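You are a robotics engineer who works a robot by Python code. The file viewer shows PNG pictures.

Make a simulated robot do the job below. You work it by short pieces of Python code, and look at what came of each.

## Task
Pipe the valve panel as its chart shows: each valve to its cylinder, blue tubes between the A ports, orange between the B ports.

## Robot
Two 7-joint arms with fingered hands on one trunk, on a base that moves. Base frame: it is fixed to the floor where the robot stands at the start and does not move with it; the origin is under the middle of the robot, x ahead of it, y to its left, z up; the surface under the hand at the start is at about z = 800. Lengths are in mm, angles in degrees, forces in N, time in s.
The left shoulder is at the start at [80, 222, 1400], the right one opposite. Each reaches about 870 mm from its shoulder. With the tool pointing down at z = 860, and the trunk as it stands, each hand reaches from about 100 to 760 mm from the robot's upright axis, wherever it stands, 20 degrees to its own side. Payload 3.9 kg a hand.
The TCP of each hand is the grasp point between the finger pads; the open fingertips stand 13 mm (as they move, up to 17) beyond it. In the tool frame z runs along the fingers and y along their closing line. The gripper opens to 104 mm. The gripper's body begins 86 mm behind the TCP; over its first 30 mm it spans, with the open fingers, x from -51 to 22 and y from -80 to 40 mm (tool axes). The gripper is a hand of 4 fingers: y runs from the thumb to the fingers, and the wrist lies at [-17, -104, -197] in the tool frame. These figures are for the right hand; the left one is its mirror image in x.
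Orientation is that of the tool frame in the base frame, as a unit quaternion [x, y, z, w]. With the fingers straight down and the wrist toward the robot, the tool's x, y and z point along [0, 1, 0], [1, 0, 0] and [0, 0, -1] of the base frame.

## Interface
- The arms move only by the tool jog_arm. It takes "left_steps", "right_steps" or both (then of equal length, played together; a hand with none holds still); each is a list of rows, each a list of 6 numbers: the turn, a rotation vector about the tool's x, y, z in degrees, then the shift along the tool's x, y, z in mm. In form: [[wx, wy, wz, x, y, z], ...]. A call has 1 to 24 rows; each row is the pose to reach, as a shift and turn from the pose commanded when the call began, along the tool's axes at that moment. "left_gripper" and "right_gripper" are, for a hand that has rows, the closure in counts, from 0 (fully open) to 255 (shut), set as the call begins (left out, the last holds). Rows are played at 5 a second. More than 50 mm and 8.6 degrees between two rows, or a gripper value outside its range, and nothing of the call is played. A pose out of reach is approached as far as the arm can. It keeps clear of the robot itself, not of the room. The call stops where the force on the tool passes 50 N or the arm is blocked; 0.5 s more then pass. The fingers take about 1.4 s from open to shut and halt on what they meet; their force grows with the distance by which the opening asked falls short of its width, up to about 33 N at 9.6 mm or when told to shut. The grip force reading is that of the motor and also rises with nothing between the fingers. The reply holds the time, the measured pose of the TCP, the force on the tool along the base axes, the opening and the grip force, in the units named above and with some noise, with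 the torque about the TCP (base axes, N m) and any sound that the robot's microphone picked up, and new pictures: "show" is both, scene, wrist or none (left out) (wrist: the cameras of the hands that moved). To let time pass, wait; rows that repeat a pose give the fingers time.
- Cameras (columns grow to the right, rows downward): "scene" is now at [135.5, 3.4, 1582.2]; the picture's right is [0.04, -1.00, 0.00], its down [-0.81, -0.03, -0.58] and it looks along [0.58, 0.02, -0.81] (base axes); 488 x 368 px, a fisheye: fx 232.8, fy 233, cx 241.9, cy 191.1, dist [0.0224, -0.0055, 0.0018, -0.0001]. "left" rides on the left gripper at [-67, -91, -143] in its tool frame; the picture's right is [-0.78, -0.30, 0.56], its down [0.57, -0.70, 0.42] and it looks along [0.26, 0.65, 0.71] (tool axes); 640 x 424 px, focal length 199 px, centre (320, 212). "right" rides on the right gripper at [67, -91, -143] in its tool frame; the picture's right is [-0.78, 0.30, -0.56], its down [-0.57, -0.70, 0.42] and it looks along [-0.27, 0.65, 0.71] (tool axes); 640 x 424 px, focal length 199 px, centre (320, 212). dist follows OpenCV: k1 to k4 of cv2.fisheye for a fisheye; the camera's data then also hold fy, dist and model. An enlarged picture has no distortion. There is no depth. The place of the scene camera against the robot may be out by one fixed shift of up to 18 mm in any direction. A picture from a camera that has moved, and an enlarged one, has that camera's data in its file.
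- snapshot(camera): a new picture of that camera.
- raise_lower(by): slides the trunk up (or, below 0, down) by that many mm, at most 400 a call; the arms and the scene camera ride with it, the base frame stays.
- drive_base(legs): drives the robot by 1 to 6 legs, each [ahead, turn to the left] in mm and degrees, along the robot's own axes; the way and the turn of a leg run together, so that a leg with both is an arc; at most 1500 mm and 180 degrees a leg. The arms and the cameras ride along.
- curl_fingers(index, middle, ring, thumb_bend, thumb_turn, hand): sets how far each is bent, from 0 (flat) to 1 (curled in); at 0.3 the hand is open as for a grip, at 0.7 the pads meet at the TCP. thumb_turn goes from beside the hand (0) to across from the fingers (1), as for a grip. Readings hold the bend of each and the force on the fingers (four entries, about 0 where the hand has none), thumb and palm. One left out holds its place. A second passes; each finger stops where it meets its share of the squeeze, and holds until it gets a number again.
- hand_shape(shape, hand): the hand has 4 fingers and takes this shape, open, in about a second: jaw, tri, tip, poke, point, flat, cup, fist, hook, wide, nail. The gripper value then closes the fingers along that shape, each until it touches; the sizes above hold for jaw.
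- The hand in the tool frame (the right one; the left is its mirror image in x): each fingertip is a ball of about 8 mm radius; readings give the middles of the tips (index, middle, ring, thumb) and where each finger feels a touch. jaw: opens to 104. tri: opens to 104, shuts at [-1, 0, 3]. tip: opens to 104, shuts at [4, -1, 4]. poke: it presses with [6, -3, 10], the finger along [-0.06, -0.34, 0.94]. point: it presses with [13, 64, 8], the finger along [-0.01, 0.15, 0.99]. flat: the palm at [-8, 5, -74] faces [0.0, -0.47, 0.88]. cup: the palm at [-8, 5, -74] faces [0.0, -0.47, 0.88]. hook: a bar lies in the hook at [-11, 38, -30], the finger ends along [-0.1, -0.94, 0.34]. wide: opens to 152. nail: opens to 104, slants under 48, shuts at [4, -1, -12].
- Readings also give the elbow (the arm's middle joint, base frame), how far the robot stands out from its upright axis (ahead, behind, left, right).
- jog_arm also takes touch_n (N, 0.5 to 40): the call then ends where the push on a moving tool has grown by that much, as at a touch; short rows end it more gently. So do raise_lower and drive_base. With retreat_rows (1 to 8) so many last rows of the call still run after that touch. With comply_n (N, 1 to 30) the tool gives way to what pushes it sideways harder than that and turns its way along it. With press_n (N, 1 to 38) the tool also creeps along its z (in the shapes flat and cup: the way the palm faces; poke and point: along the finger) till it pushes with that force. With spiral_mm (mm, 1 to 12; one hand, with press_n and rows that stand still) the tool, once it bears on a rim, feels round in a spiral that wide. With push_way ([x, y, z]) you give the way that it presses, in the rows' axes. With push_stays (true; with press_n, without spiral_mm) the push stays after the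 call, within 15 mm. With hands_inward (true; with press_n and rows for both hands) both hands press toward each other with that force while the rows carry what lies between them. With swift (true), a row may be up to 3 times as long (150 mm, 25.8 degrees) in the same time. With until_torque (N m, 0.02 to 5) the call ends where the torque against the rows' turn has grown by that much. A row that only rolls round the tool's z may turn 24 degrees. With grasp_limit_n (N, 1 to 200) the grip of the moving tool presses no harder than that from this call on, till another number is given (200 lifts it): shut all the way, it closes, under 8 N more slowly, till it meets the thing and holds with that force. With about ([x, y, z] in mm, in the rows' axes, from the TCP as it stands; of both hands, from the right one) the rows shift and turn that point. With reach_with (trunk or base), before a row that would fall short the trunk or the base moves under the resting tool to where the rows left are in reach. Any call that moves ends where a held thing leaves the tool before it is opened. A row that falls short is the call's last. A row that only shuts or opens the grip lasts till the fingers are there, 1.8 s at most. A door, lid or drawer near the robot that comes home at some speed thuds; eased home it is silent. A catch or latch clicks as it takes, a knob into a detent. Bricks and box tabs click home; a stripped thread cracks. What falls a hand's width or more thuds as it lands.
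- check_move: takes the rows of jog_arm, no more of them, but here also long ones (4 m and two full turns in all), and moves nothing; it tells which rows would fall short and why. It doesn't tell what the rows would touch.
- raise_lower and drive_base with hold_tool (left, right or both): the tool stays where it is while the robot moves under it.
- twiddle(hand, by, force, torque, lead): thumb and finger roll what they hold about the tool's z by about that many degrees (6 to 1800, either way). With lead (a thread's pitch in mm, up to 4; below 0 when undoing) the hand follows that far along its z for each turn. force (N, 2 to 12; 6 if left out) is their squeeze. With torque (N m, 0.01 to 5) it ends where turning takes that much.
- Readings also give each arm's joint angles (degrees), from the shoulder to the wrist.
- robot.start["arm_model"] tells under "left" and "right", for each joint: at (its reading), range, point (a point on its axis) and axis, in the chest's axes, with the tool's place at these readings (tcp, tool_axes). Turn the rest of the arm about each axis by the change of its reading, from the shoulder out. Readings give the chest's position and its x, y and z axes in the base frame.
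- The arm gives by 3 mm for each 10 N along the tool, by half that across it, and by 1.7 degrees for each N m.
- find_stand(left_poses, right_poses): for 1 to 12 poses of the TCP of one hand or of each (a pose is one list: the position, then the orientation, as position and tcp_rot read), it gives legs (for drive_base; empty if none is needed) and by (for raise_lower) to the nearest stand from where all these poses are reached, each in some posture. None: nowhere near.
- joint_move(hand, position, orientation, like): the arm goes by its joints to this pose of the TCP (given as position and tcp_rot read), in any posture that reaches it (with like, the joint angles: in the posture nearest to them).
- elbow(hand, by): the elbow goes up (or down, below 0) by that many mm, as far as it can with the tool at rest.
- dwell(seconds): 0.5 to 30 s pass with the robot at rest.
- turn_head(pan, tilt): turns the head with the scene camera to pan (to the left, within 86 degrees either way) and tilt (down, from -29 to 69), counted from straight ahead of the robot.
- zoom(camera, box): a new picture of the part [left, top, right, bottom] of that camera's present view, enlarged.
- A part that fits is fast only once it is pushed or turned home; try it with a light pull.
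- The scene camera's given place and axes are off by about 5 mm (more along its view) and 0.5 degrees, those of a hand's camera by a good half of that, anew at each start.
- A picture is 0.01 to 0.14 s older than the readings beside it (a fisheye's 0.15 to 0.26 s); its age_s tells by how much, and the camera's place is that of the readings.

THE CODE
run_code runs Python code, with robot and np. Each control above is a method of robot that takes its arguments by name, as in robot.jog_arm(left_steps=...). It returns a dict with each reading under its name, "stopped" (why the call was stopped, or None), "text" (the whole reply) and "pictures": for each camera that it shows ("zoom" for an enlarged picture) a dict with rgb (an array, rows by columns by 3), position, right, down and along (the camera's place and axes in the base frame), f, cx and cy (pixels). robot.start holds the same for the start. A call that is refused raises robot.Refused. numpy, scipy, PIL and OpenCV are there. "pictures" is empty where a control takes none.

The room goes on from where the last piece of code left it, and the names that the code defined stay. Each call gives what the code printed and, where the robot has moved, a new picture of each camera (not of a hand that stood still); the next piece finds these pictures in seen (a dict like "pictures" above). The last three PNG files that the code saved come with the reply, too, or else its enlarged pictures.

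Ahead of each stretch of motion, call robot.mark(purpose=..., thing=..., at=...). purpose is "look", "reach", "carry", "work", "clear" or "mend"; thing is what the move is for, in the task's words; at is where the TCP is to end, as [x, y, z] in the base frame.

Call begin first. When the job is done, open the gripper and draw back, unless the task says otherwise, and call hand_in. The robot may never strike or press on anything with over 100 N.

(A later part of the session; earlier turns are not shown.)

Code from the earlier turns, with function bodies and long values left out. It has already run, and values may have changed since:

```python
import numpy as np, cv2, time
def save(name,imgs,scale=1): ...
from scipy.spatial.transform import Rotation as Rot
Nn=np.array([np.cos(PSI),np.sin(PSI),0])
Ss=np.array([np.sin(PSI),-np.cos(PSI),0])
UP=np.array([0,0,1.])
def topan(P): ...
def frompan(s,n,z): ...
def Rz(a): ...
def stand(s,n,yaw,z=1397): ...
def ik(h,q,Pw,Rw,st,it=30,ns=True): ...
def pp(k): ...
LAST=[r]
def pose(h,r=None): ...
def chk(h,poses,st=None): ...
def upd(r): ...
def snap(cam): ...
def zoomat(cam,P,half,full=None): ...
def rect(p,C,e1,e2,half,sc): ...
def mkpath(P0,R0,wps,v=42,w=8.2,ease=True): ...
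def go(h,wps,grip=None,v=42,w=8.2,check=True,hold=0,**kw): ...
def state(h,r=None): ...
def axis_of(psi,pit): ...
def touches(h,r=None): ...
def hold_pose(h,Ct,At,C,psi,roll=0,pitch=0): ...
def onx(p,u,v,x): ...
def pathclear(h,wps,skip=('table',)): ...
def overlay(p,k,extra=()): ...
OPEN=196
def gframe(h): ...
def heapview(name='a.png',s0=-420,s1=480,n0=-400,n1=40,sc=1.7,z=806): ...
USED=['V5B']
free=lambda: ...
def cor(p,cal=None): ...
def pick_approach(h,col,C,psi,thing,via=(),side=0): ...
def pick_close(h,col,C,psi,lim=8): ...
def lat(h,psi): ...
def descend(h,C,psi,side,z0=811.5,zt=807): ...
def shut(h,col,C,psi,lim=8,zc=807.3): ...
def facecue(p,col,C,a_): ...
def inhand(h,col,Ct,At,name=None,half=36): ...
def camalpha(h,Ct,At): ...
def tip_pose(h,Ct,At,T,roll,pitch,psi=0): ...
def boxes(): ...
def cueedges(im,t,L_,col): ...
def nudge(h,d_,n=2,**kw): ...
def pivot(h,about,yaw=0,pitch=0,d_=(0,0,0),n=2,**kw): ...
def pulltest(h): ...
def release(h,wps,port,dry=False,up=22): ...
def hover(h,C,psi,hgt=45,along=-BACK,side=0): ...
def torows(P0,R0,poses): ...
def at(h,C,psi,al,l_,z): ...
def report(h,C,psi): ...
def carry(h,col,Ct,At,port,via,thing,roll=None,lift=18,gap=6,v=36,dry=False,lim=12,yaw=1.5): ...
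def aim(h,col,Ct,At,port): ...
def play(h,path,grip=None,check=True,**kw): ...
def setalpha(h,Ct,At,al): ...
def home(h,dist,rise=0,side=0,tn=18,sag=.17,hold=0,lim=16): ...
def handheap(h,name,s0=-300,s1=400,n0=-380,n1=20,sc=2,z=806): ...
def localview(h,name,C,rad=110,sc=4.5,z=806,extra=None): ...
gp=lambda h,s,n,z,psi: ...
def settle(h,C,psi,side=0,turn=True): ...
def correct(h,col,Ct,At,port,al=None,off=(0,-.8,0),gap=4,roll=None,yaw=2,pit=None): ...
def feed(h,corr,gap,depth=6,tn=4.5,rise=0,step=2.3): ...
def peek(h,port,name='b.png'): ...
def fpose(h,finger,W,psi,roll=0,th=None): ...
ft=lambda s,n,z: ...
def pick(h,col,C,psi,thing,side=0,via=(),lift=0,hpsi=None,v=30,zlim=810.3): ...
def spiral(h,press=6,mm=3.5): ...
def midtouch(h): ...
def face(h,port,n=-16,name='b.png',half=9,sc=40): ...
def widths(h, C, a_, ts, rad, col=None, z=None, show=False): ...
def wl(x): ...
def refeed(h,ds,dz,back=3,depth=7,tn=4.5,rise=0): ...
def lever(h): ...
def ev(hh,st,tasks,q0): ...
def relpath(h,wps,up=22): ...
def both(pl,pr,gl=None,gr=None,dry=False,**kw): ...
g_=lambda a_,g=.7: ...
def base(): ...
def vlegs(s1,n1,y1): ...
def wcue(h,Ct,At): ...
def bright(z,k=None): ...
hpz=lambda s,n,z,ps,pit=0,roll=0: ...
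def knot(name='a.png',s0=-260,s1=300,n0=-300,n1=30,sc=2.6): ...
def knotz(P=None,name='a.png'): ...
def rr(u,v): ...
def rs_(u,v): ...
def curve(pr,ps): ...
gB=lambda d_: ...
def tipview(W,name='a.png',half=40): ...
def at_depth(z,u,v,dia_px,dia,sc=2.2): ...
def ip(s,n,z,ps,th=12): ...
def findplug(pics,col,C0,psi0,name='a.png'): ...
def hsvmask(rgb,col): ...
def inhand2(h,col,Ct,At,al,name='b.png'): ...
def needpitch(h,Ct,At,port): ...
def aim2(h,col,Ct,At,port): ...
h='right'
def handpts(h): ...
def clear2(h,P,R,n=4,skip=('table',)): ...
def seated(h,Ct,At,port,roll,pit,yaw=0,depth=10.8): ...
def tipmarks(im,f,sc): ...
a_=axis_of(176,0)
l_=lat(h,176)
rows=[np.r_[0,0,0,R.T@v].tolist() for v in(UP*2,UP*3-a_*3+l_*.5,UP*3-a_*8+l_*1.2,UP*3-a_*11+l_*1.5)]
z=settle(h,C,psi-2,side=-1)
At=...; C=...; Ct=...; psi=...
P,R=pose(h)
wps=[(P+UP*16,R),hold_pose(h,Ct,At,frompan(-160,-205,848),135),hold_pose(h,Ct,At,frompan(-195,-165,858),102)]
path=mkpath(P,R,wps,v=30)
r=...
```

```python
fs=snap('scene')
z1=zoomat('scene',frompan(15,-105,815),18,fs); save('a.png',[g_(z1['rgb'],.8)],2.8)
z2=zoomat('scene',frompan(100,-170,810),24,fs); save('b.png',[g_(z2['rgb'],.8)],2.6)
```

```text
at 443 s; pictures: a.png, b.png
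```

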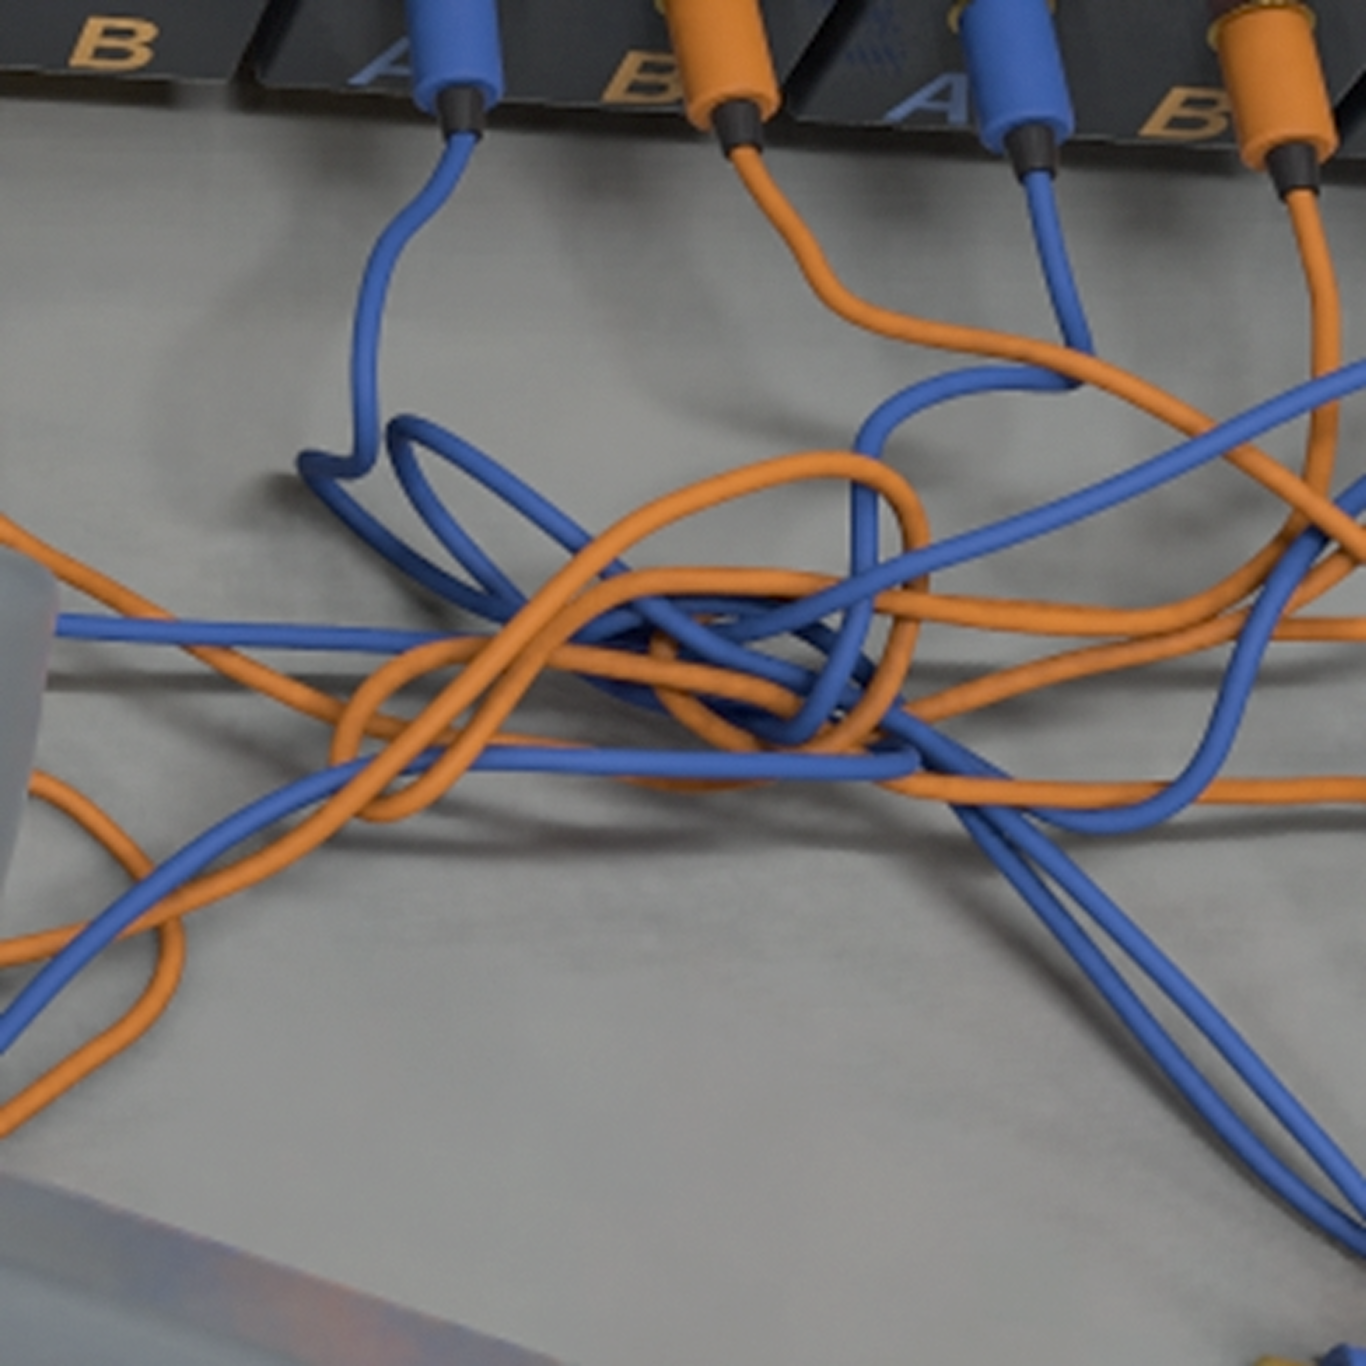

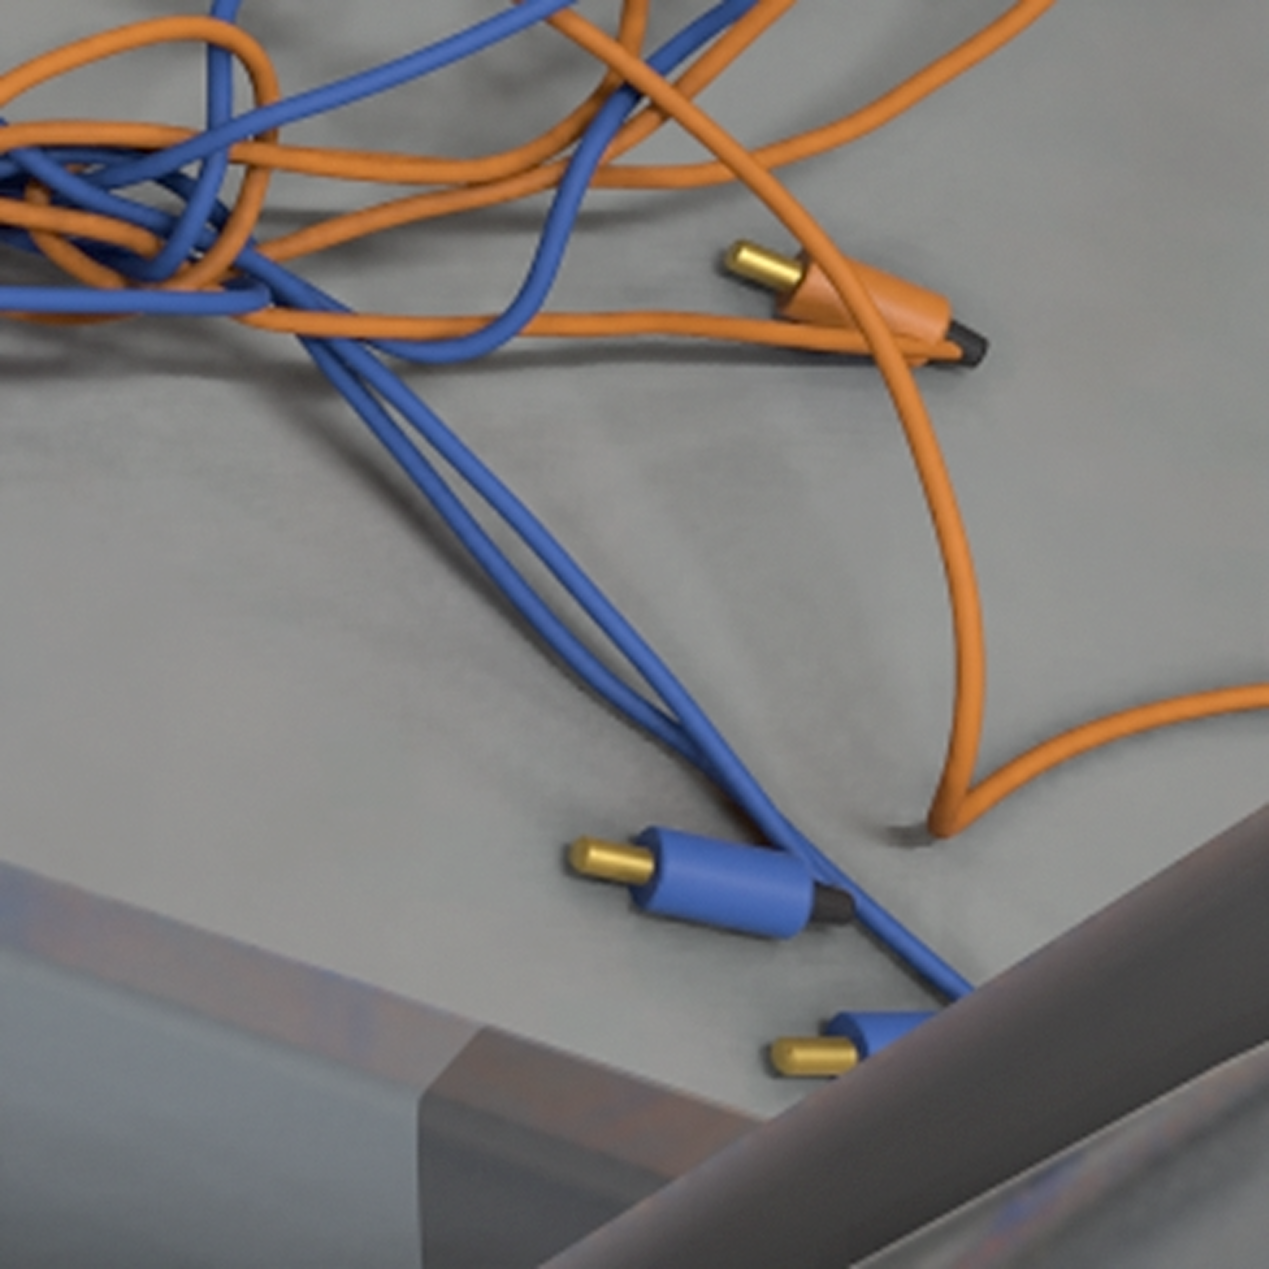

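```python
Ct,At=inhand(h,'B',Ct,At,'a.png')
def qat(h,ps):
    st=stand(*base(),z=LAST[0]['chest position'][2]) if 'chest position' in LAST[0] else stand(*base())
    q,e=ik(h,np.array(LAST[0][h+'_joint angles'],float),*ps,st,80); return np.round(q).astype(int).tolist(),round(float(e),1)
for roll in(8,4,0,-4,-8):
    for pit,yaw in((4,-4),(8,-8),(12,-8),(16,-8)):
        ps=seated(h,Ct,At,'V1A',roll,pit,yaw); print(roll,pit,yaw,clear2(h,*ps,n=3),chk(h,[ps])[:60])
print([k for k in LAST[0].keys()])
```

```text
inhand: C [-257.9 -130.2  858.9] psi 100.7 pit -1.2 cost 28.6 tip [-280.2 -134.4  858.5] Ct [ 7.5 -1.1 -9.2] d 0.84 alpha 6.1 (was 3.0) pinch at -3.2
8 4 -4 [(-2.4, 'cam', 'board'), (0.0, 'ixmid', 'V1B'), (0.2, 'thip', 'valves')] ok
8 8 -8 [(-1.2, 'thip', 'valves'), (1.4, 'ixmid', 'V1B'), (3.8, 'ixdip', 'V1B')] ok
8 12 -8 [(-0.8, 'thip', 'valves'), (1.2, 'ixmid', 'V1B'), (3.8, 'ixdip', 'V1B')] ok
8 16 -8 [(-0.3, 'thip', 'valves'), (1.1, 'ixmid', 'V1B'), (3.8, 'ixdip', 'V1B')] right hand would fall short: row 1 (row 1: the arm would mee
4 4 -4 [(-3.5, 'cam', 'board'), (-0.6, 'brk', 'LIB'), (0.8, 'thip', 'valves')] ok
4 8 -8 [(-0.7, 'thip', 'valves'), (2.9, 'ixmid', 'V1B'), (4.0, 'brk', 'LIB')] ok
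4 12 -8 [(-0.4, 'thip', 'valves'), (2.7, 'ixmid', 'V1B'), (4.1, 'ixdip', 'V1B')] right hand would fall short: row 1 (row 1: the arm would mee
4 16 -8 [(-0.1, 'thip', 'valves'), (2.6, 'ixmid', 'V1B'), (4.2, 'ixdip', 'V1B')] right hand would fall short: row 1 (row 1: the arm would mee
0 4 -4 [(-4.9, 'brk', 'LIB'), (-4.6, 'cam', 'board'), (-3.8, 'cam', 'LIB')] ok
0 8 -8 [(-1.7, 'cam', 'LIB'), (-0.3, 'thip', 'valves'), (0.2, 'brk', 'LIB')] ok
0 12 -8 [(-1.6, 'cam', 'LIB'), (-0.1, 'thip', 'valves'), (4.5, 'ixmid', 'V1B')] right hand would fall short: row 1 (row 1: the arm would mee
0 16 -8 [(0.1, 'thip', 'valves'), (3.1, 'cam', 'LIB'), (4.3, 'ixmid', 'V1B')] right hand would fall short: row 1 (row 1: the arm would mee
-4 4 -4 [(-10.9, 'cam', 'LIB'), (-6.0, 'brk', 'LIB'), (-5.8, 'cam', 'board')] ok
-4 8 -8 [(-9.0, 'cam', 'LIB'), (-2.1, 'brk', 'LIB'), (-0.2, 'cam', 'board')] right hand would fall short: row 1 (row 1: the arm would mee
-4 12 -8 [(-8.0, 'cam', 'LIB'), (0.0, 'thip', 'valves'), (5.0, 'cam', 'LIAbar')] right hand would fall short: row 1 (row 1: the arm would mee
-4 16 -8 [(-2.9, 'cam', 'LIB'), (0.1, 'thip', 'valves'), (5.6, 'ixdip', 'V1B')] right hand would fall short: row 1 (row 1: the arm would mee
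-8 4 -4 [(-17.0, 'cam', 'LIB'), (-7.2, 'brk', 'LIB'), (-7.0, 'cam', 'board')] ok
-8 8 -8 [(-15.1, 'cam', 'LIB'), (-4.4, 'brk', 'LIB'), (-4.1, 'cam', 'LIAbar')] right hand would fall short: row 1 (row 1: joint 7 at its en
-8 12 -8 [(-14.0, 'cam', 'LIB'), (-3.0, 'cam', 'LIAbar'), (0.0, 'thip', 'valves')] right hand would fall short: row 1 (row 1: the arm would mee
-8 16 -8 [(-8.0, 'cam', 'LIB'), (-0.1, 'cam', 'LIAbar'), (0.1, 'thip', 'valves')] right hand would fall short: row 1 (row 1: the arm would mee
['stopped', 'text', 't', 'left_position', 'left_tcp_rot', 'left_ft_force', 'left_wrist_torque', 'left_gripper_width', 'left_grip_force', 'left_shape', 'left_bend', 'left_finger forces', 'left_fingertips', 'left_joint angles', 'left_elbow', 'right_position', 'right_tcp_rot', 'right_ft_force', 'right_wrist_torque', 'right_gripper_width', 'right_grip_force', 'right_shape', 'right_bend', 'right_finger forces', 'right_fingertips', 'right_touch', 'right_joint angles', 'right_elbow', "right joints allow a turn about the tool's z of", 'trunk travel left (down, up)', 'robot x, y, heading', 'stands out', 'chest position', 'chest axes', 'head pan, tilt', 'pictures']
at 443 s; pictures: scene, a.png
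```

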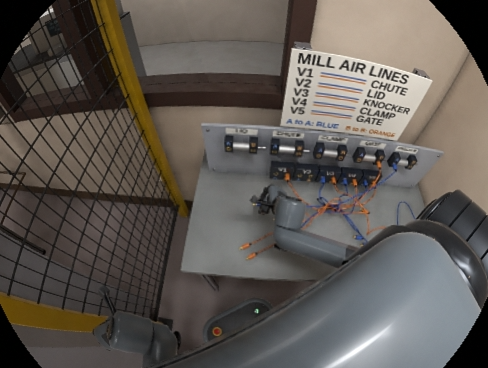

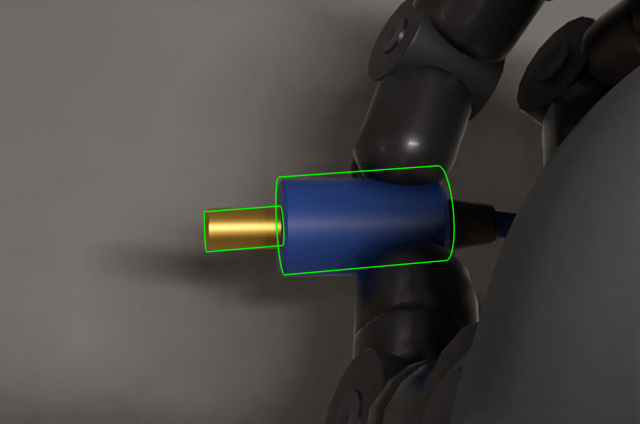

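```python
def hsvmask(rgb,col):
    b=cv2.GaussianBlur(rgb,(0,0),1.2); hh=cv2.cvtColor(b,cv2.COLOR_RGB2HSV).astype(int); H,Sa,V=hh[...,0],hh[...,1],hh[...,2]
    if col=='B': return (H>100)&(H<127)&(Sa>88)&(V>24)
    if col=='O': return (H>3)&(H<17)&(Sa>130)&(V>38)
    if col=='G': return (H>=14)&(H<35)&(Sa>95)&(V>38)
Ct,At=inhand2(h,'B',Ct,At,4.5,name='a.png'); print(Ct,At)
for roll in(8,5,2,0):
    for pit,yaw in((4,-4),(8,-4),(8,-9),(11,-9)):
        ps=seated(h,Ct,At,'V1A',roll,pit,yaw); print(roll,pit,yaw,clear2(h,*ps,n=3),chk(h,[ps])[:90])
```

```text
C [-258.  -131.4  858.2] psi 96.1 pit -0.9 cost 17.3 tip [-280.5 -133.8  857.8] pinch at -3.6
[ 6.9 -2.1 -8.6] [ 0.8 -0.4  0.4]
8 4 -4 [(-2.1, 'ixmid', 'V1B'), (0.4, 'ixdip', 'V1B'), (1.1, 'ixpip', 'V1B')] ok
8 8 -4 [(-2.5, 'ixmid', 'V1B'), (0.4, 'ixdip', 'V1B'), (0.7, 'ixpip', 'V1B')] ok
8 8 -9 [(-0.9, 'ixmid', 'V1B'), (-0.8, 'thip', 'valves'), (1.4, 'ixdip', 'V1B')] ok
8 11 -9 [(-1.1, 'ixmid', 'V1B'), (-0.3, 'thip', 'valves'), (1.4, 'ixdip', 'V1B')] ok
5 4 -4 [(-0.5, 'ixmid', 'V1B'), (0.7, 'ixdip', 'V1B'), (1.5, 'thip', 'valves')] ok
5 8 -4 [(-1.0, 'ixmid', 'V1B'), (0.7, 'ixdip', 'V1B'), (2.0, 'thip', 'valves')] ok
5 8 -9 [(-0.5, 'thip', 'valves'), (0.5, 'ixmid', 'V1B'), (1.8, 'ixdip', 'V1B')] ok
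5 11 -9 [(-0.1, 'thip', 'valves'), (0.3, 'ixmid', 'V1B'), (1.8, 'ixdip', 'V1B')] ok
2 4 -4 [(0.6, 'cam', 'LIB'), (0.8, 'ixmid', 'V1B'), (1.0, 'cam', 'board')] ok
2 8 -4 [(0.7, 'ixmid', 'V1B'), (1.2, 'cam', 'LIB'), (1.2, 'ixdip', 'V1B')] ok
2 8 -9 [(-0.2, 'thip', 'valves'), (2.1, 'ixmid', 'V1B'), (2.3, 'ixdip', 'V1B')] ok
2 11 -9 [(0.0, 'thip', 'valves'), (1.9, 'ixmid', 'V1B'), (2.2, 'cam', 'LIB')] ok
0 4 -4 [(-4.6, 'cam', 'LIB'), (0.4, 'cam', 'board'), (0.9, 'brk', 'LIB')] ok
0 8 -4 [(-3.5, 'cam', 'LIB'), (1.6, 'ixdip', 'V1B'), (1.8, 'ixmid', 'V1B')] ok
0 8 -9 [(-2.7, 'cam', 'LIB'), (-0.1, 'thip', 'valves'), (2.7, 'ixdip', 'V1B')] ok
0 11 -9 [(-2.7, 'cam', 'LIB'), (0.1, 'thip', 'valves'), (2.7, 'ixdip', 'V1B')] right hand would fall short: row 1 (row 1: the arm would meet the robot's body; short by 3
at 443 s; pictures: scene, a.png
```

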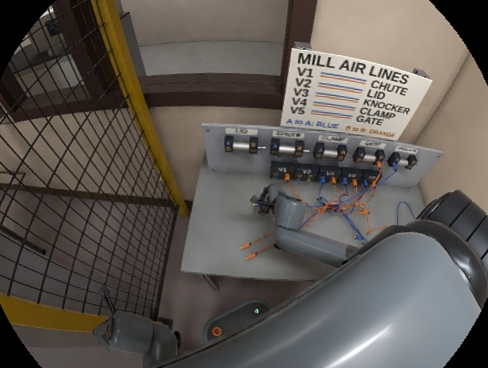

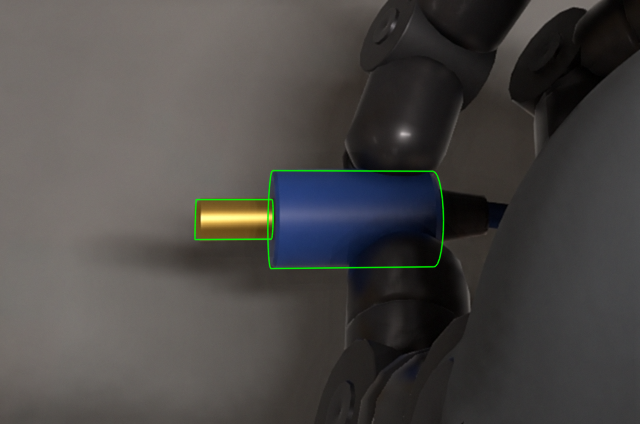

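```python
def carry2(h,col,Ct,At,port,via,thing,roll,pit,yaw=0,lift=0,gap=7,v=32,dry=False,lim=10,off=(0,0,0),pre=24):
    Q=pp(port)+Ss*off[0]+Nn*off[1]+UP*off[2]; P,R=pose(h)
    wps=([(P+UP*lift,R)] if lift else [])+[hold_pose(h,Ct,At,frompan(s,n,z),ps,roll*k,pit*k) for s,n,z,ps,k in via]+[tip_pose(h,Ct,At,Q-Nn*pre,roll,pit,yaw),tip_pose(h,Ct,At,Q-Nn*gap,roll,pit,yaw)]
    path=mkpath(P,R,wps,v); c_=chk(h,path[::-1][::int(np.ceil(len(path)/24))][::-1])
    print('rows',len(path),'clear',min(clear2(h,*p,n=1)[0] for p in path),c_)
    if dry or c_!='ok': return None
    robot.mark(purpose='carry',thing=thing,at=path[-1][0].tolist())
    r=play(h,path,grip=255,check=False,grasp_limit_n=lim); state(h); return r
def look(h,port,n=-9):
    P,R=pose(h); z=zoomat(h,pp(port)-Nn*14,36); zc=cor(z); C=pp(port)+Nn*n; v_=zc['position']-C; v_-=Nn*(v_@Nn); dist=np.linalg.norm(v_); v_/=dist
    save('a.png',[g_(overlay(z,port),.6),g_(rect(zc,C,Nn,np.cross(v_,Nn),13.25,16),.6)],1.3)
    cp=topan(zc['position']); print('port',topan(pp(port)),'cam',cp,'view dir (s,z)',(v_@np.c_[Ss,UP]).round(2).tolist(),'midtouch',topan(midtouch(h)),'level alpha at n=-7: %.1f, n=-18: %.1f'%(np.degrees((cp[1]+7)/dist),np.degrees((cp[1]+18)/dist)))
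r=carry2(h,'B',Ct,At,'V1A',[(-240,-100,866,55,.5),(-212,-68,862,14,1)],'blue plug to V1 port A',roll=3,pit=6,yaw=-2,lim=12,off=(.5,0,.8))
if r is not None: look(h,'V1A')
```

```text
rows 14 clear (6.5, 'cam', 'LIB') ok
t 446.7 tcp [-198.4  -28.8  840.2] F(s,n,z) [ 0.6 -0.9 -0.1] w 5.9 gf 12.6 ff [11.0, 0.1, 0.0, 0.1, 10.2, 0.0]
  tips [[7.9, 8.7, -12.4], [-10.8, -2.1, -57.5], [-30.3, -5.4, -64.3], [-1.8, -13.5, -12.9]] q [ 12   4 -10  65 -26 -94 172] elbow [-122.9 -379.3 1102.5]
  | right joints allow a turn about the tool's z of: [10.0, -230.0]
port [-201.1    0.   855. ] cam [-257.6  -14.1 1014.2] view dir (s,z) [-0.33, 0.94] midtouch [-199.   -30.8  851.2] level alpha at n=-7: -2.4, n=-18: 1.3
at 447 s; pictures: scene, right, a.png
```

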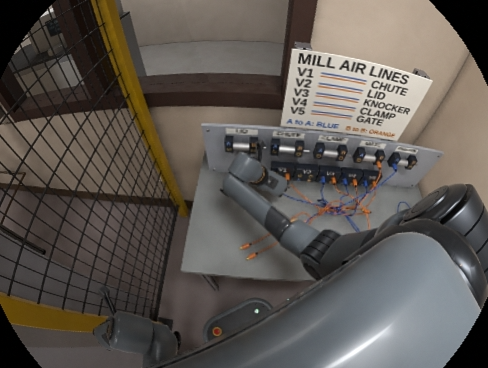

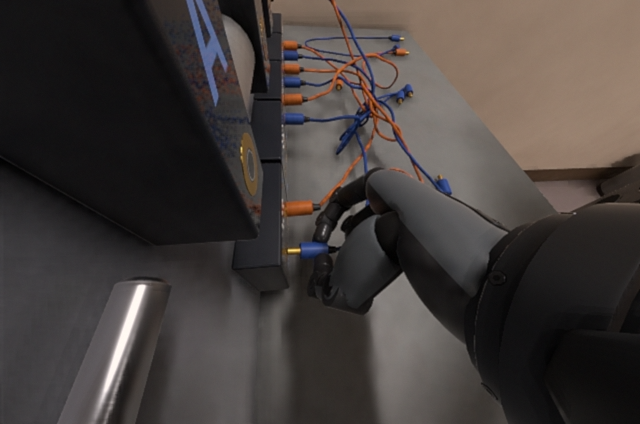

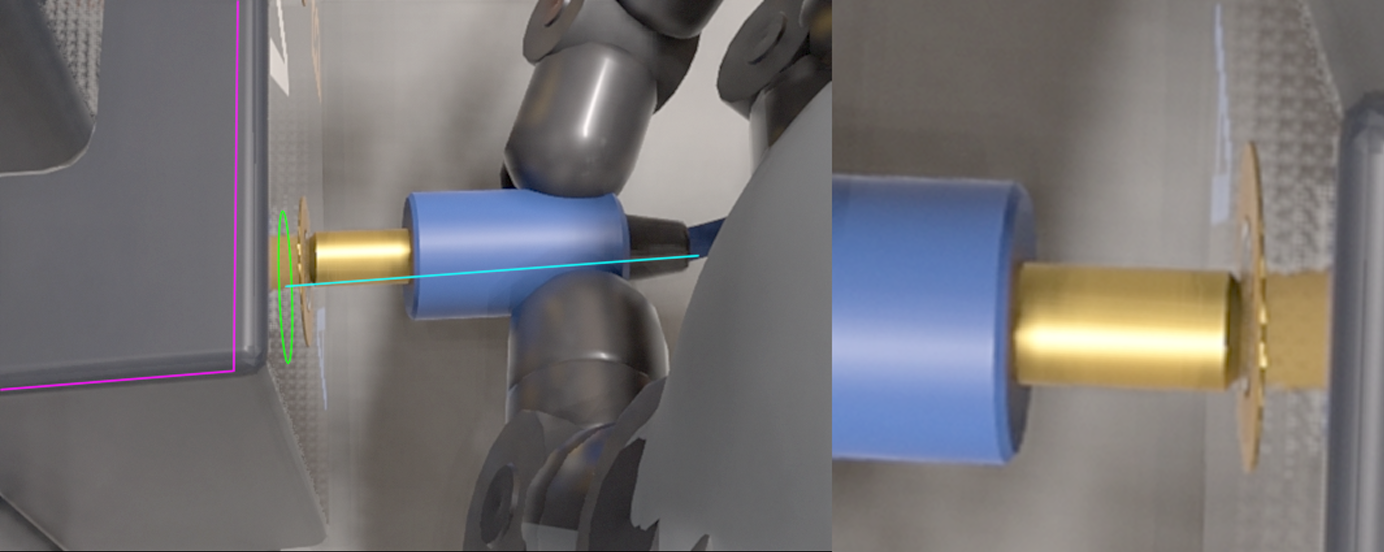

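```python
def feed2(h,ds,dz,gap,depth=7,rise=0,side=0,tn=4.5,back=0):
    P,R=pose(h); c_=Ss*ds+UP*dz; pts=[-Nn*back+c_*.6,-Nn*back+c_] if back else ([c_+Nn*.3] if np.linalg.norm(c_)>.7 else [])
    for d_ in np.linspace(-back,gap+depth,int(np.ceil((depth+gap+back)/2.1))+1)[1:]:
        pts.append(c_+Nn*d_+(UP*rise+Ss*side)*np.clip((d_-gap-1.8)/3.5,0,1))
    r=upd(robot.jog_arm(**{h+'_steps':[np.r_[0,0,0,R.T@p].tolist() for p in pts]},touch_n=tn)); state(h); d_=topan(pose(h)[0])-topan(P); print('moved',d_,touches(h)); return d_[1]-gap
robot.mark(purpose='work',thing='push blue plug into V1 port A',at=(pose(h)[0]+Nn*11).tolist())
d=feed2(h,-1.4,.3,.3,depth=7,rise=3.3,side=-.5,back=1.8); print(d); look(h,'V1A')
```

```text
t 448.4 tcp [-201.7  -24.9  843.6] F(s,n,z) [-0.7 -3.2 -0.6] w 6.0 gf 11.9 ff [11.3, 0.1, 0.1, 0.1, 10.4, 0.0]
  tips [[7.9, 8.7, -12.4], [-10.8, -2.1, -57.5], [-30.3, -5.4, -64.3], [-1.8, -13.5, -12.9]] q [ 12   4  -9  65 -26 -95 172] elbow [-125.6 -373.7 1103.4]
  | right joints allow a turn about the tool's z of: [10.0, -200.0]
moved [-3.3  3.9  3.4] [[-196.5, -27.1, 854.2], None, None, [-208.7, -25.8, 853.3]]
3.5887661531893302
port [-201.1    0.   855. ] cam [-260.1  -10.8 1018.8] view dir (s,z) [-0.34, 0.94] midtouch [-202.6  -26.4  853.8] level alpha at n=-7: -1.3, n=-18: 2.4
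at 448 s; pictures: scene, right, a.png
```

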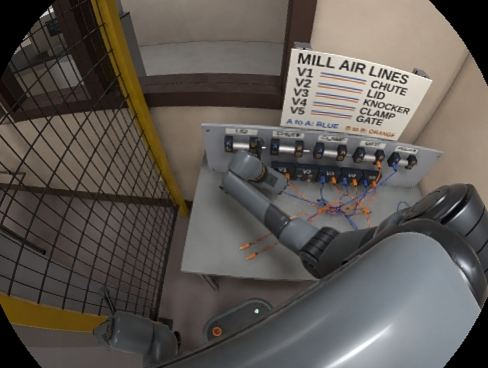

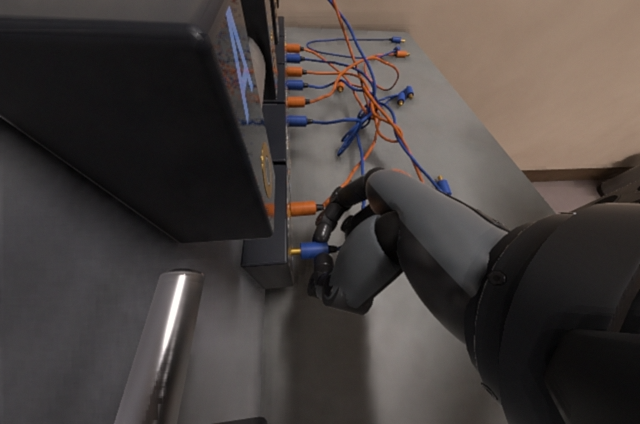

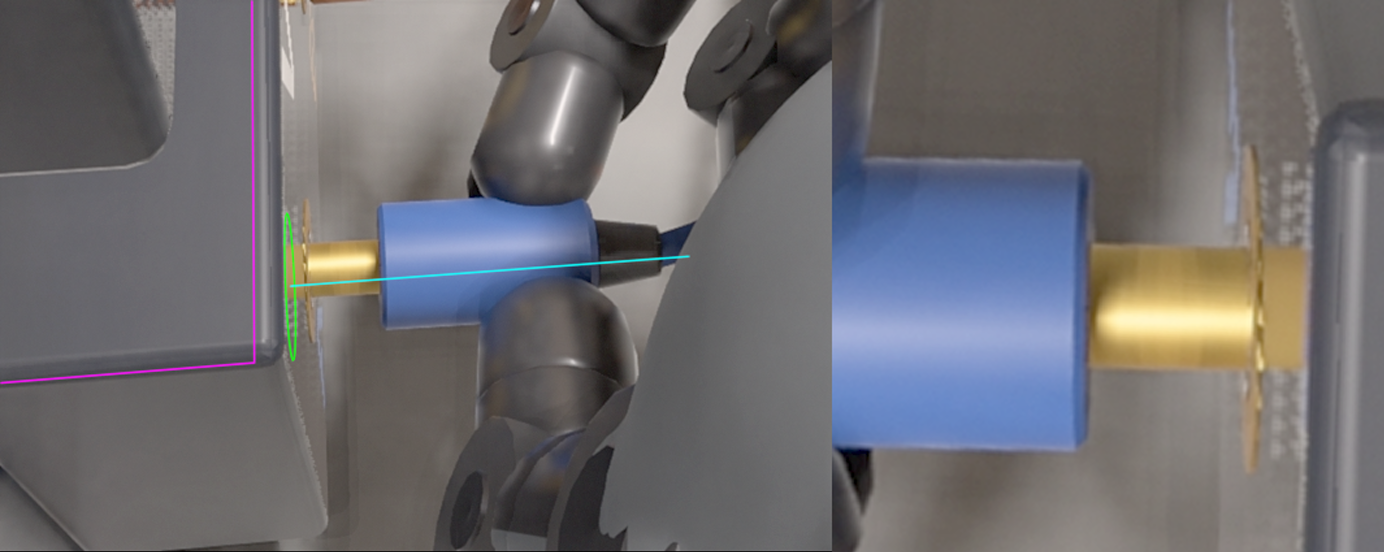

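```python
def home2(h,dist,rise=0,side=0,yaw=0,pitch=0,tn=18,sag=.08,lim=18,y0=3,dry=False):
    P,R=pose(h); M0=midtouch(h); out=[]
    for d_ in np.linspace(0,dist,int(np.ceil(dist/2.0))+1)[1:]:
        k=np.clip((d_-y0)/(dist-y0-2),0,1); M=Rot.from_rotvec((UP*np.radians(yaw)+Ss*np.radians(pitch))*k).as_matrix()
        out.append((M0+M@(P-M0)+Nn*d_+UP*sag*d_+(UP*rise+Ss*side)*min(1,d_/4),M@R))
    c_=chk(h,out); print(c_,'end clear',clear2(h,out[-1][0]-Nn*9,out[-1][1],3))
    if dry or c_!='ok': return False
    r=upd(robot.jog_arm(**{h+'_steps':torows(P,R,out),h+'_gripper':255},grasp_limit_n=lim,touch_n=tn)); state(h); d_=topan(pose(h)[0])-topan(P)
    print('moved',d_,'turn',(np.degrees(Rot.from_matrix(pose(h)[1]@R.T).as_rotvec())@np.c_[Ss,Nn,UP]).round(1),touches(h)); lever(h); return 'snap' in r['text']
ok=home2(h,15.5,rise=.2,side=0,yaw=-7,pitch=3,tn=15)
if ok: print('holds',pulltest(h))
look(h,'V1A')
```

```text
ok end clear [(3.1, 'thip', 'valves'), (4.2, 'ixmid', 'V1B'), (4.9, 'ixdip', 'V1B')]
t 450.4 tcp [-201.1  -14.4  846.8] F(s,n,z) [ -0.5 -13.9  -2.1] w 3.9 gf 17.6 ff [19.3, 0.0, 0.0, 0.1, 18.0, 0.1]
  tips [[7.9, 8.7, -12.4], [-10.8, -2.1, -57.5], [-30.3, -5.4, -64.3], [-4.1, -12.5, -14.7]] q [ 19  -6  10  56 -44 -89 173] elbow [-178.6 -379.1 1115.5]
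  | right joints allow a turn about the tool's z of: [0.0, -360.0]
  | heard: snap
moved [ 0.5 10.5  3.2] turn [ 2.8 -0.  -7. ] [[-195.8, -19.0, 855.1], None, None, [-208.6, -15.4, 853.9]]
F [ -0.5 -13.9  -2.1] T [0.1, 0.01, 0.07] acts at (ds,dz) from tcp -5.0 7.0
pull: F [ 3.3  2.6 -1.8] moved [-0.9 -1.2 -0.1] []
holds True
port [-201.1    0.   855. ] cam [-260.5   -3.5 1020.7] view dir (s,z) [-0.34, 0.94] midtouch [-203.3  -17.8  854.2] level alpha at n=-7: 1.1, n=-18: 4.7
at 451 s; pictures: scene, right, a.png
```

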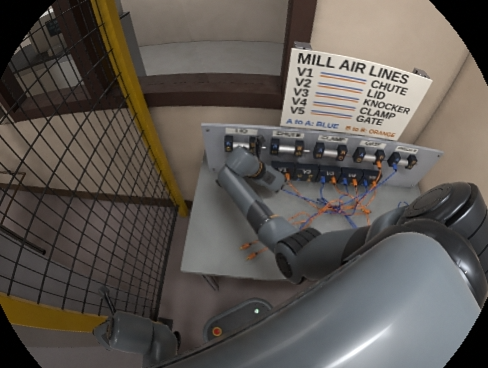

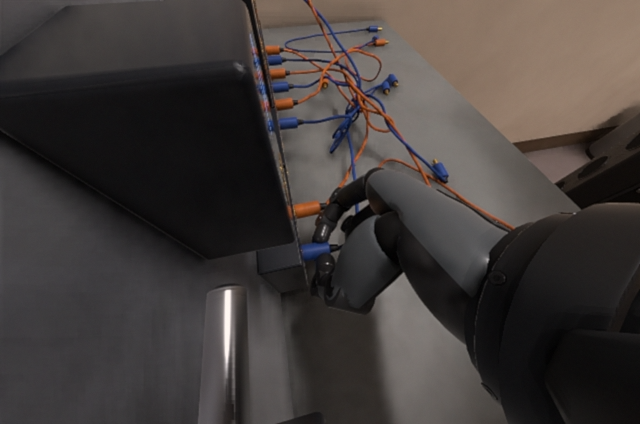

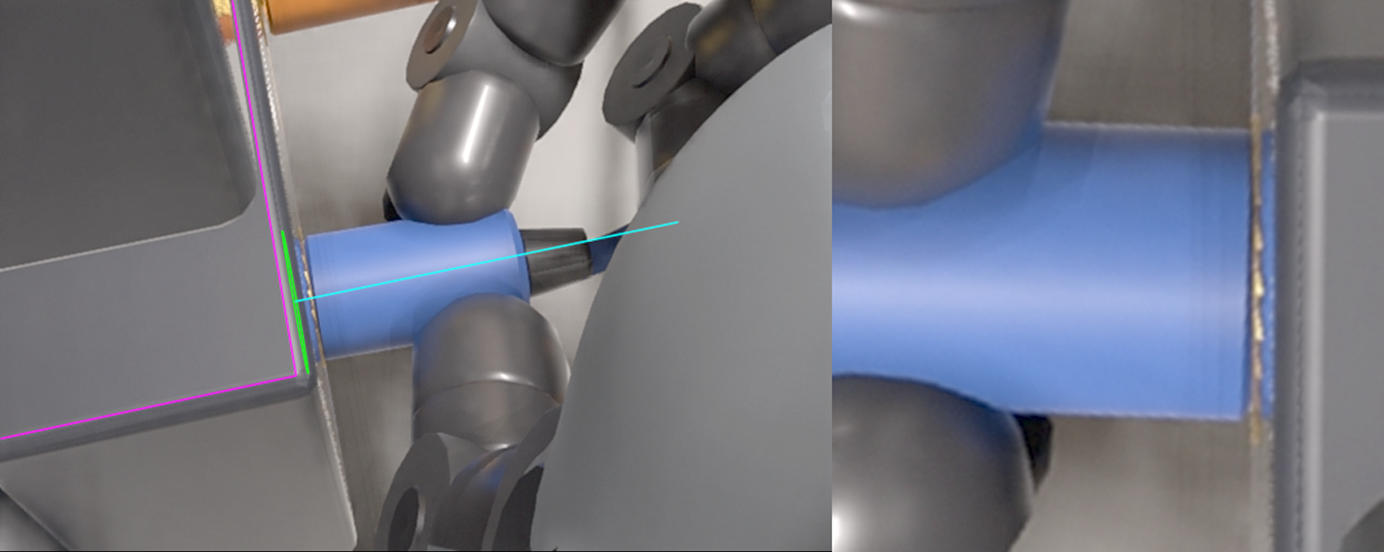

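```python
USED.append('V1A')
P,R=pose(h); C=frompan(-293,-264,807); psi=118
wps=[(P+UP*11-Nn*11,R),(P+UP*28-Nn*42+Ss*2,Rz(9)@R),gp(h,-235,-130,905,50),hover(h,C,psi,hgt=48,side=-1.5)]
path=[(P,R)]+mkpath(P,R,wps)
print([clear2(h,*p,n=1)[0] for p in path[:6]],chk(h,path),len(path))
robot.mark(purpose='clear',thing='plug in V1 A',at=wps[1][0].tolist())
r=play(h,path[:5],grip=207)
if not r['stopped']:
    robot.mark(purpose='reach',thing='orange plug for V2 port B',at=C.tolist())
    r=play(h,path[5:],grip=OPEN); state(h)
    C,psi=findplug([zoomat(h,C,36)],'O',C,psi)
```

```text
[(2.2, 'thip', 'valves'), (17.3, 'thip', 'valves'), (41.0, 'ixdip', 'V1B'), (52.0, 'ixdip', 'V1B'), (60.6, 'ixdip', 'V1B'), (66.2, 'ixdip', 'V1A')] ok 19
t 456.6 tcp [-278.  -278.2  844.8] F(s,n,z) [-0.6 -0.2  0.3] w 24.0 gf 0.2 ff [0.0, 0.1, 0.0, 0.1, 0.0, 0.1]
  tips [[9.0, 18.0, -11.7], [-10.9, -3.1, -45.6], [-29.7, -6.4, -54.0], [0.0, -21.6, -12.9]] q [-26  44 -46 112 -29 -37 104] elbow [ 124.3 -447.4 1177. ]
  | right joints allow a turn about the tool's z of: [120.0, -320.0]
plug [-293.  -266.4  807.1] 119.6 1.8
at 457 s; pictures: scene, right, a.png
```

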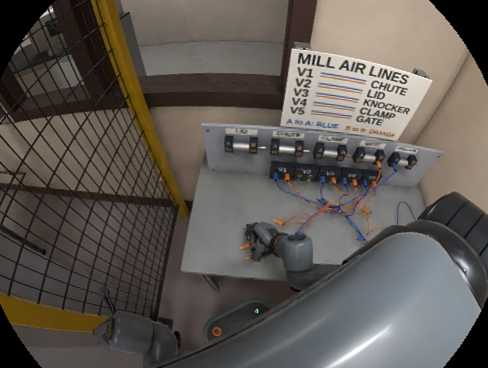

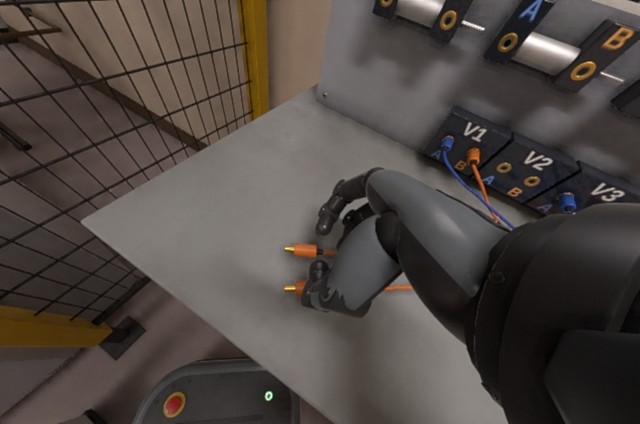

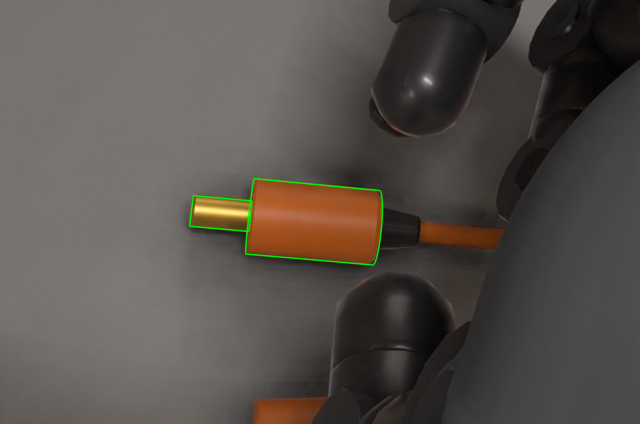

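```python
Ca,pa=C.copy(),psi
C,psi=findplug([zoomat('scene',frompan(-272,-300,807),16)],'O',frompan(-272,-300,807),130) if False else (frompan(-272,-302,807),131)
robot.mark(purpose='reach',thing='orange plug for V2 port B',at=C.tolist())
r=go(h,[at(h,C,112,-7,-4,836),at(h,C,110,-7,-2.5,824)],grip=202,v=26); state(h)
C,psi=findplug([zoomat(h,C,40)],'O',C,psi); report(h,C,psi)
_=localview(h,'b.png',C,rad=80,sc=6,extra=tipmarks)
```

```text
t 457.7 tcp [-266.7 -302.8  809.3] F(s,n,z) [-0.7  0.5 -0.6] w 21.0 gf 0.0 ff [0.1, 0.0, 0.0, 0.1, 0.0, 0.1]
  tips [[9.1, 16.5, -10.8], [-11.1, -3.2, -44.7], [-30.6, -7.3, -53.8], [0.4, -19.6, -13.0]] q [-32  35 -43 104 -42 -34 113] elbow [ 105.6 -501.7 1162.4]
  | right joints allow a turn about the tool's z of: [90.0, -320.0]
plug [-270.  -296.9  807. ] 124.3 6.1
tips z [821.4 823. ] lat [ 10.5 -25.2] along [-4.8  5.5] None [0.1, 0.0, 0.0, 0.1, 0.0, 0.1]
at 458 s; pictures: scene, right, a.png, b.png
```

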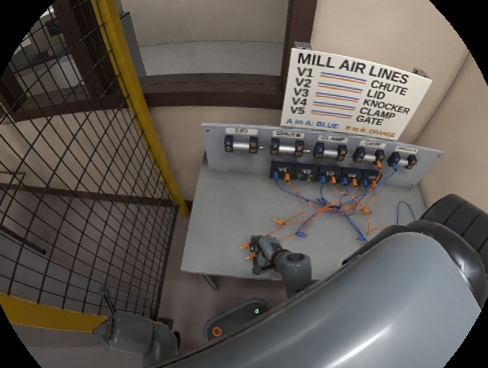

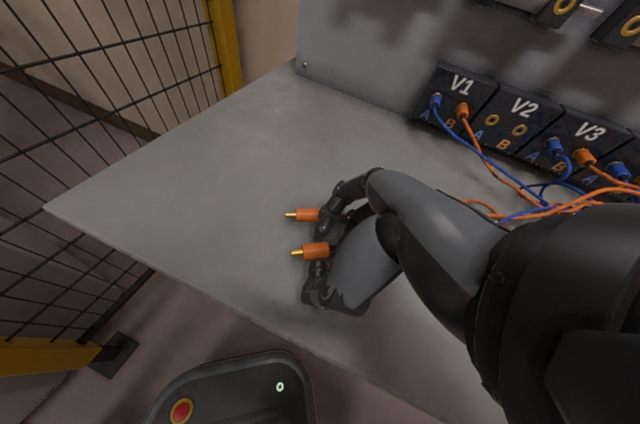

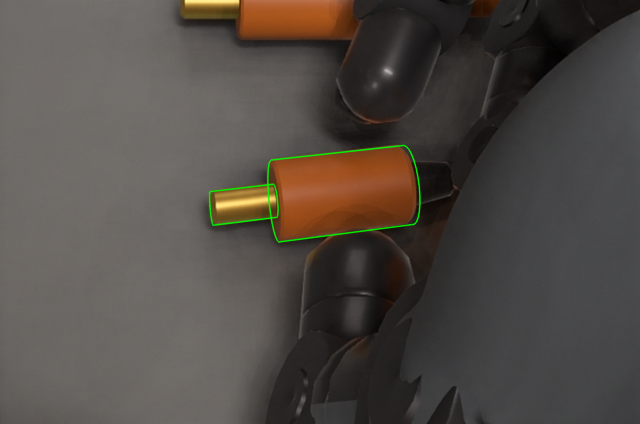

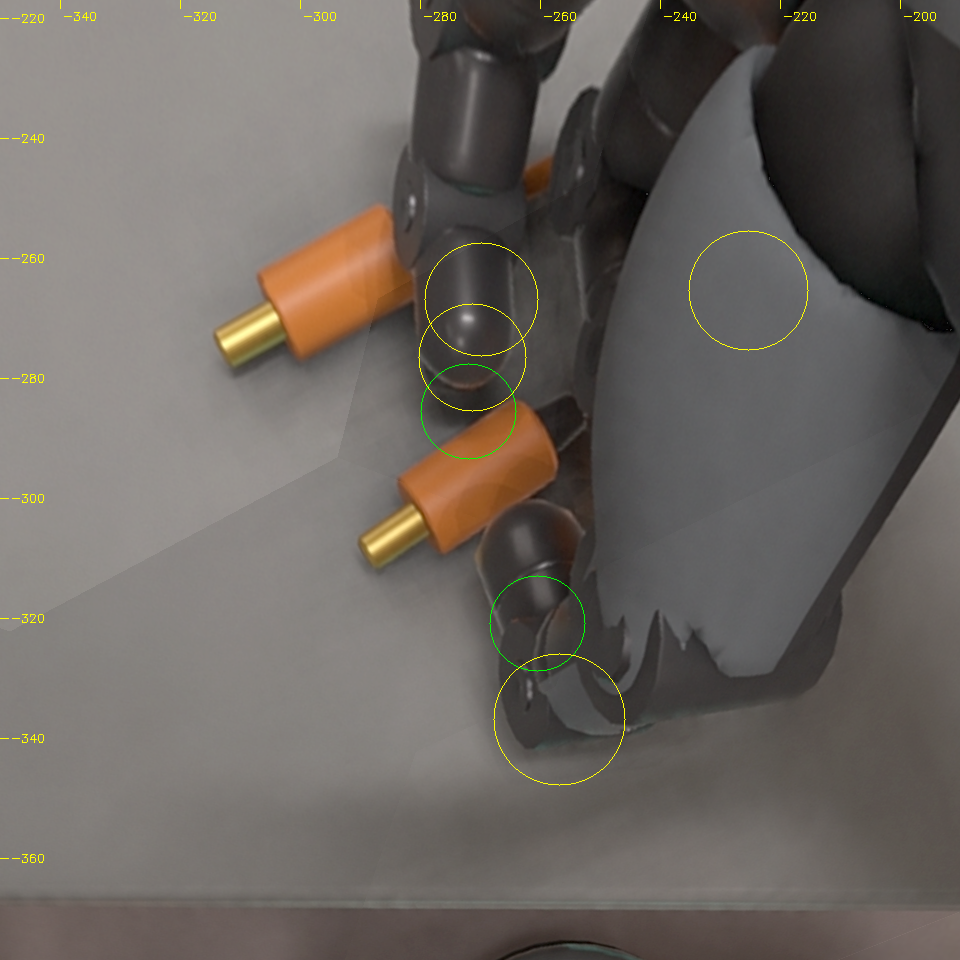

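```python
z=settle(h,C,114,side=-.5)
print(z)
if z<810.4:
    Ct,At,C,psi=shut(h,'O',C,psi)
else: tipview(C)
```

```text
STOPPED: stopped in row 5 (right hand): the force on the tool changed by as much as was asked; the commanded pose now lies on the row's line, as far along as the tool got
tips z [809.1 810.3] lat [ 19.5 -18.6] along [-8.  -6.4] [None, None, None, [-257.0, -304.7, 800.9]] [0.1, 0.0, 0.0, 0.0, 0.6, 0.0]
809.7096318002349
t 461.4 tcp [-264.3 -293.8  796.1] F(s,n,z) [-0.3 -0.7  3.5] w 9.0 gf 8.1 ff [5.9, 0.0, 0.0, 0.1, 9.2, 0.0]
  tips [[7.6, 9.2, -12.0], [-11.3, -3.6, -56.2], [-30.5, -5.5, -63.3], [1.8, -15.3, -13.9]] q [-29  37 -44 101 -40 -30 112] elbow [ 107.6 -482.6 1160.6]
  | right joints allow a turn about the tool's z of: [110.0, -320.0]
[[-265.7, -288.3, 809.8], None, None, [-260.0, -301.3, 806.4]]
plug [-271.  -297.9  807.3] 120.7 12.8
[11.  -4.  -7.1] [0.835, -0.377, 0.402]
at 461 s; pictures: scene, right, b.png
```

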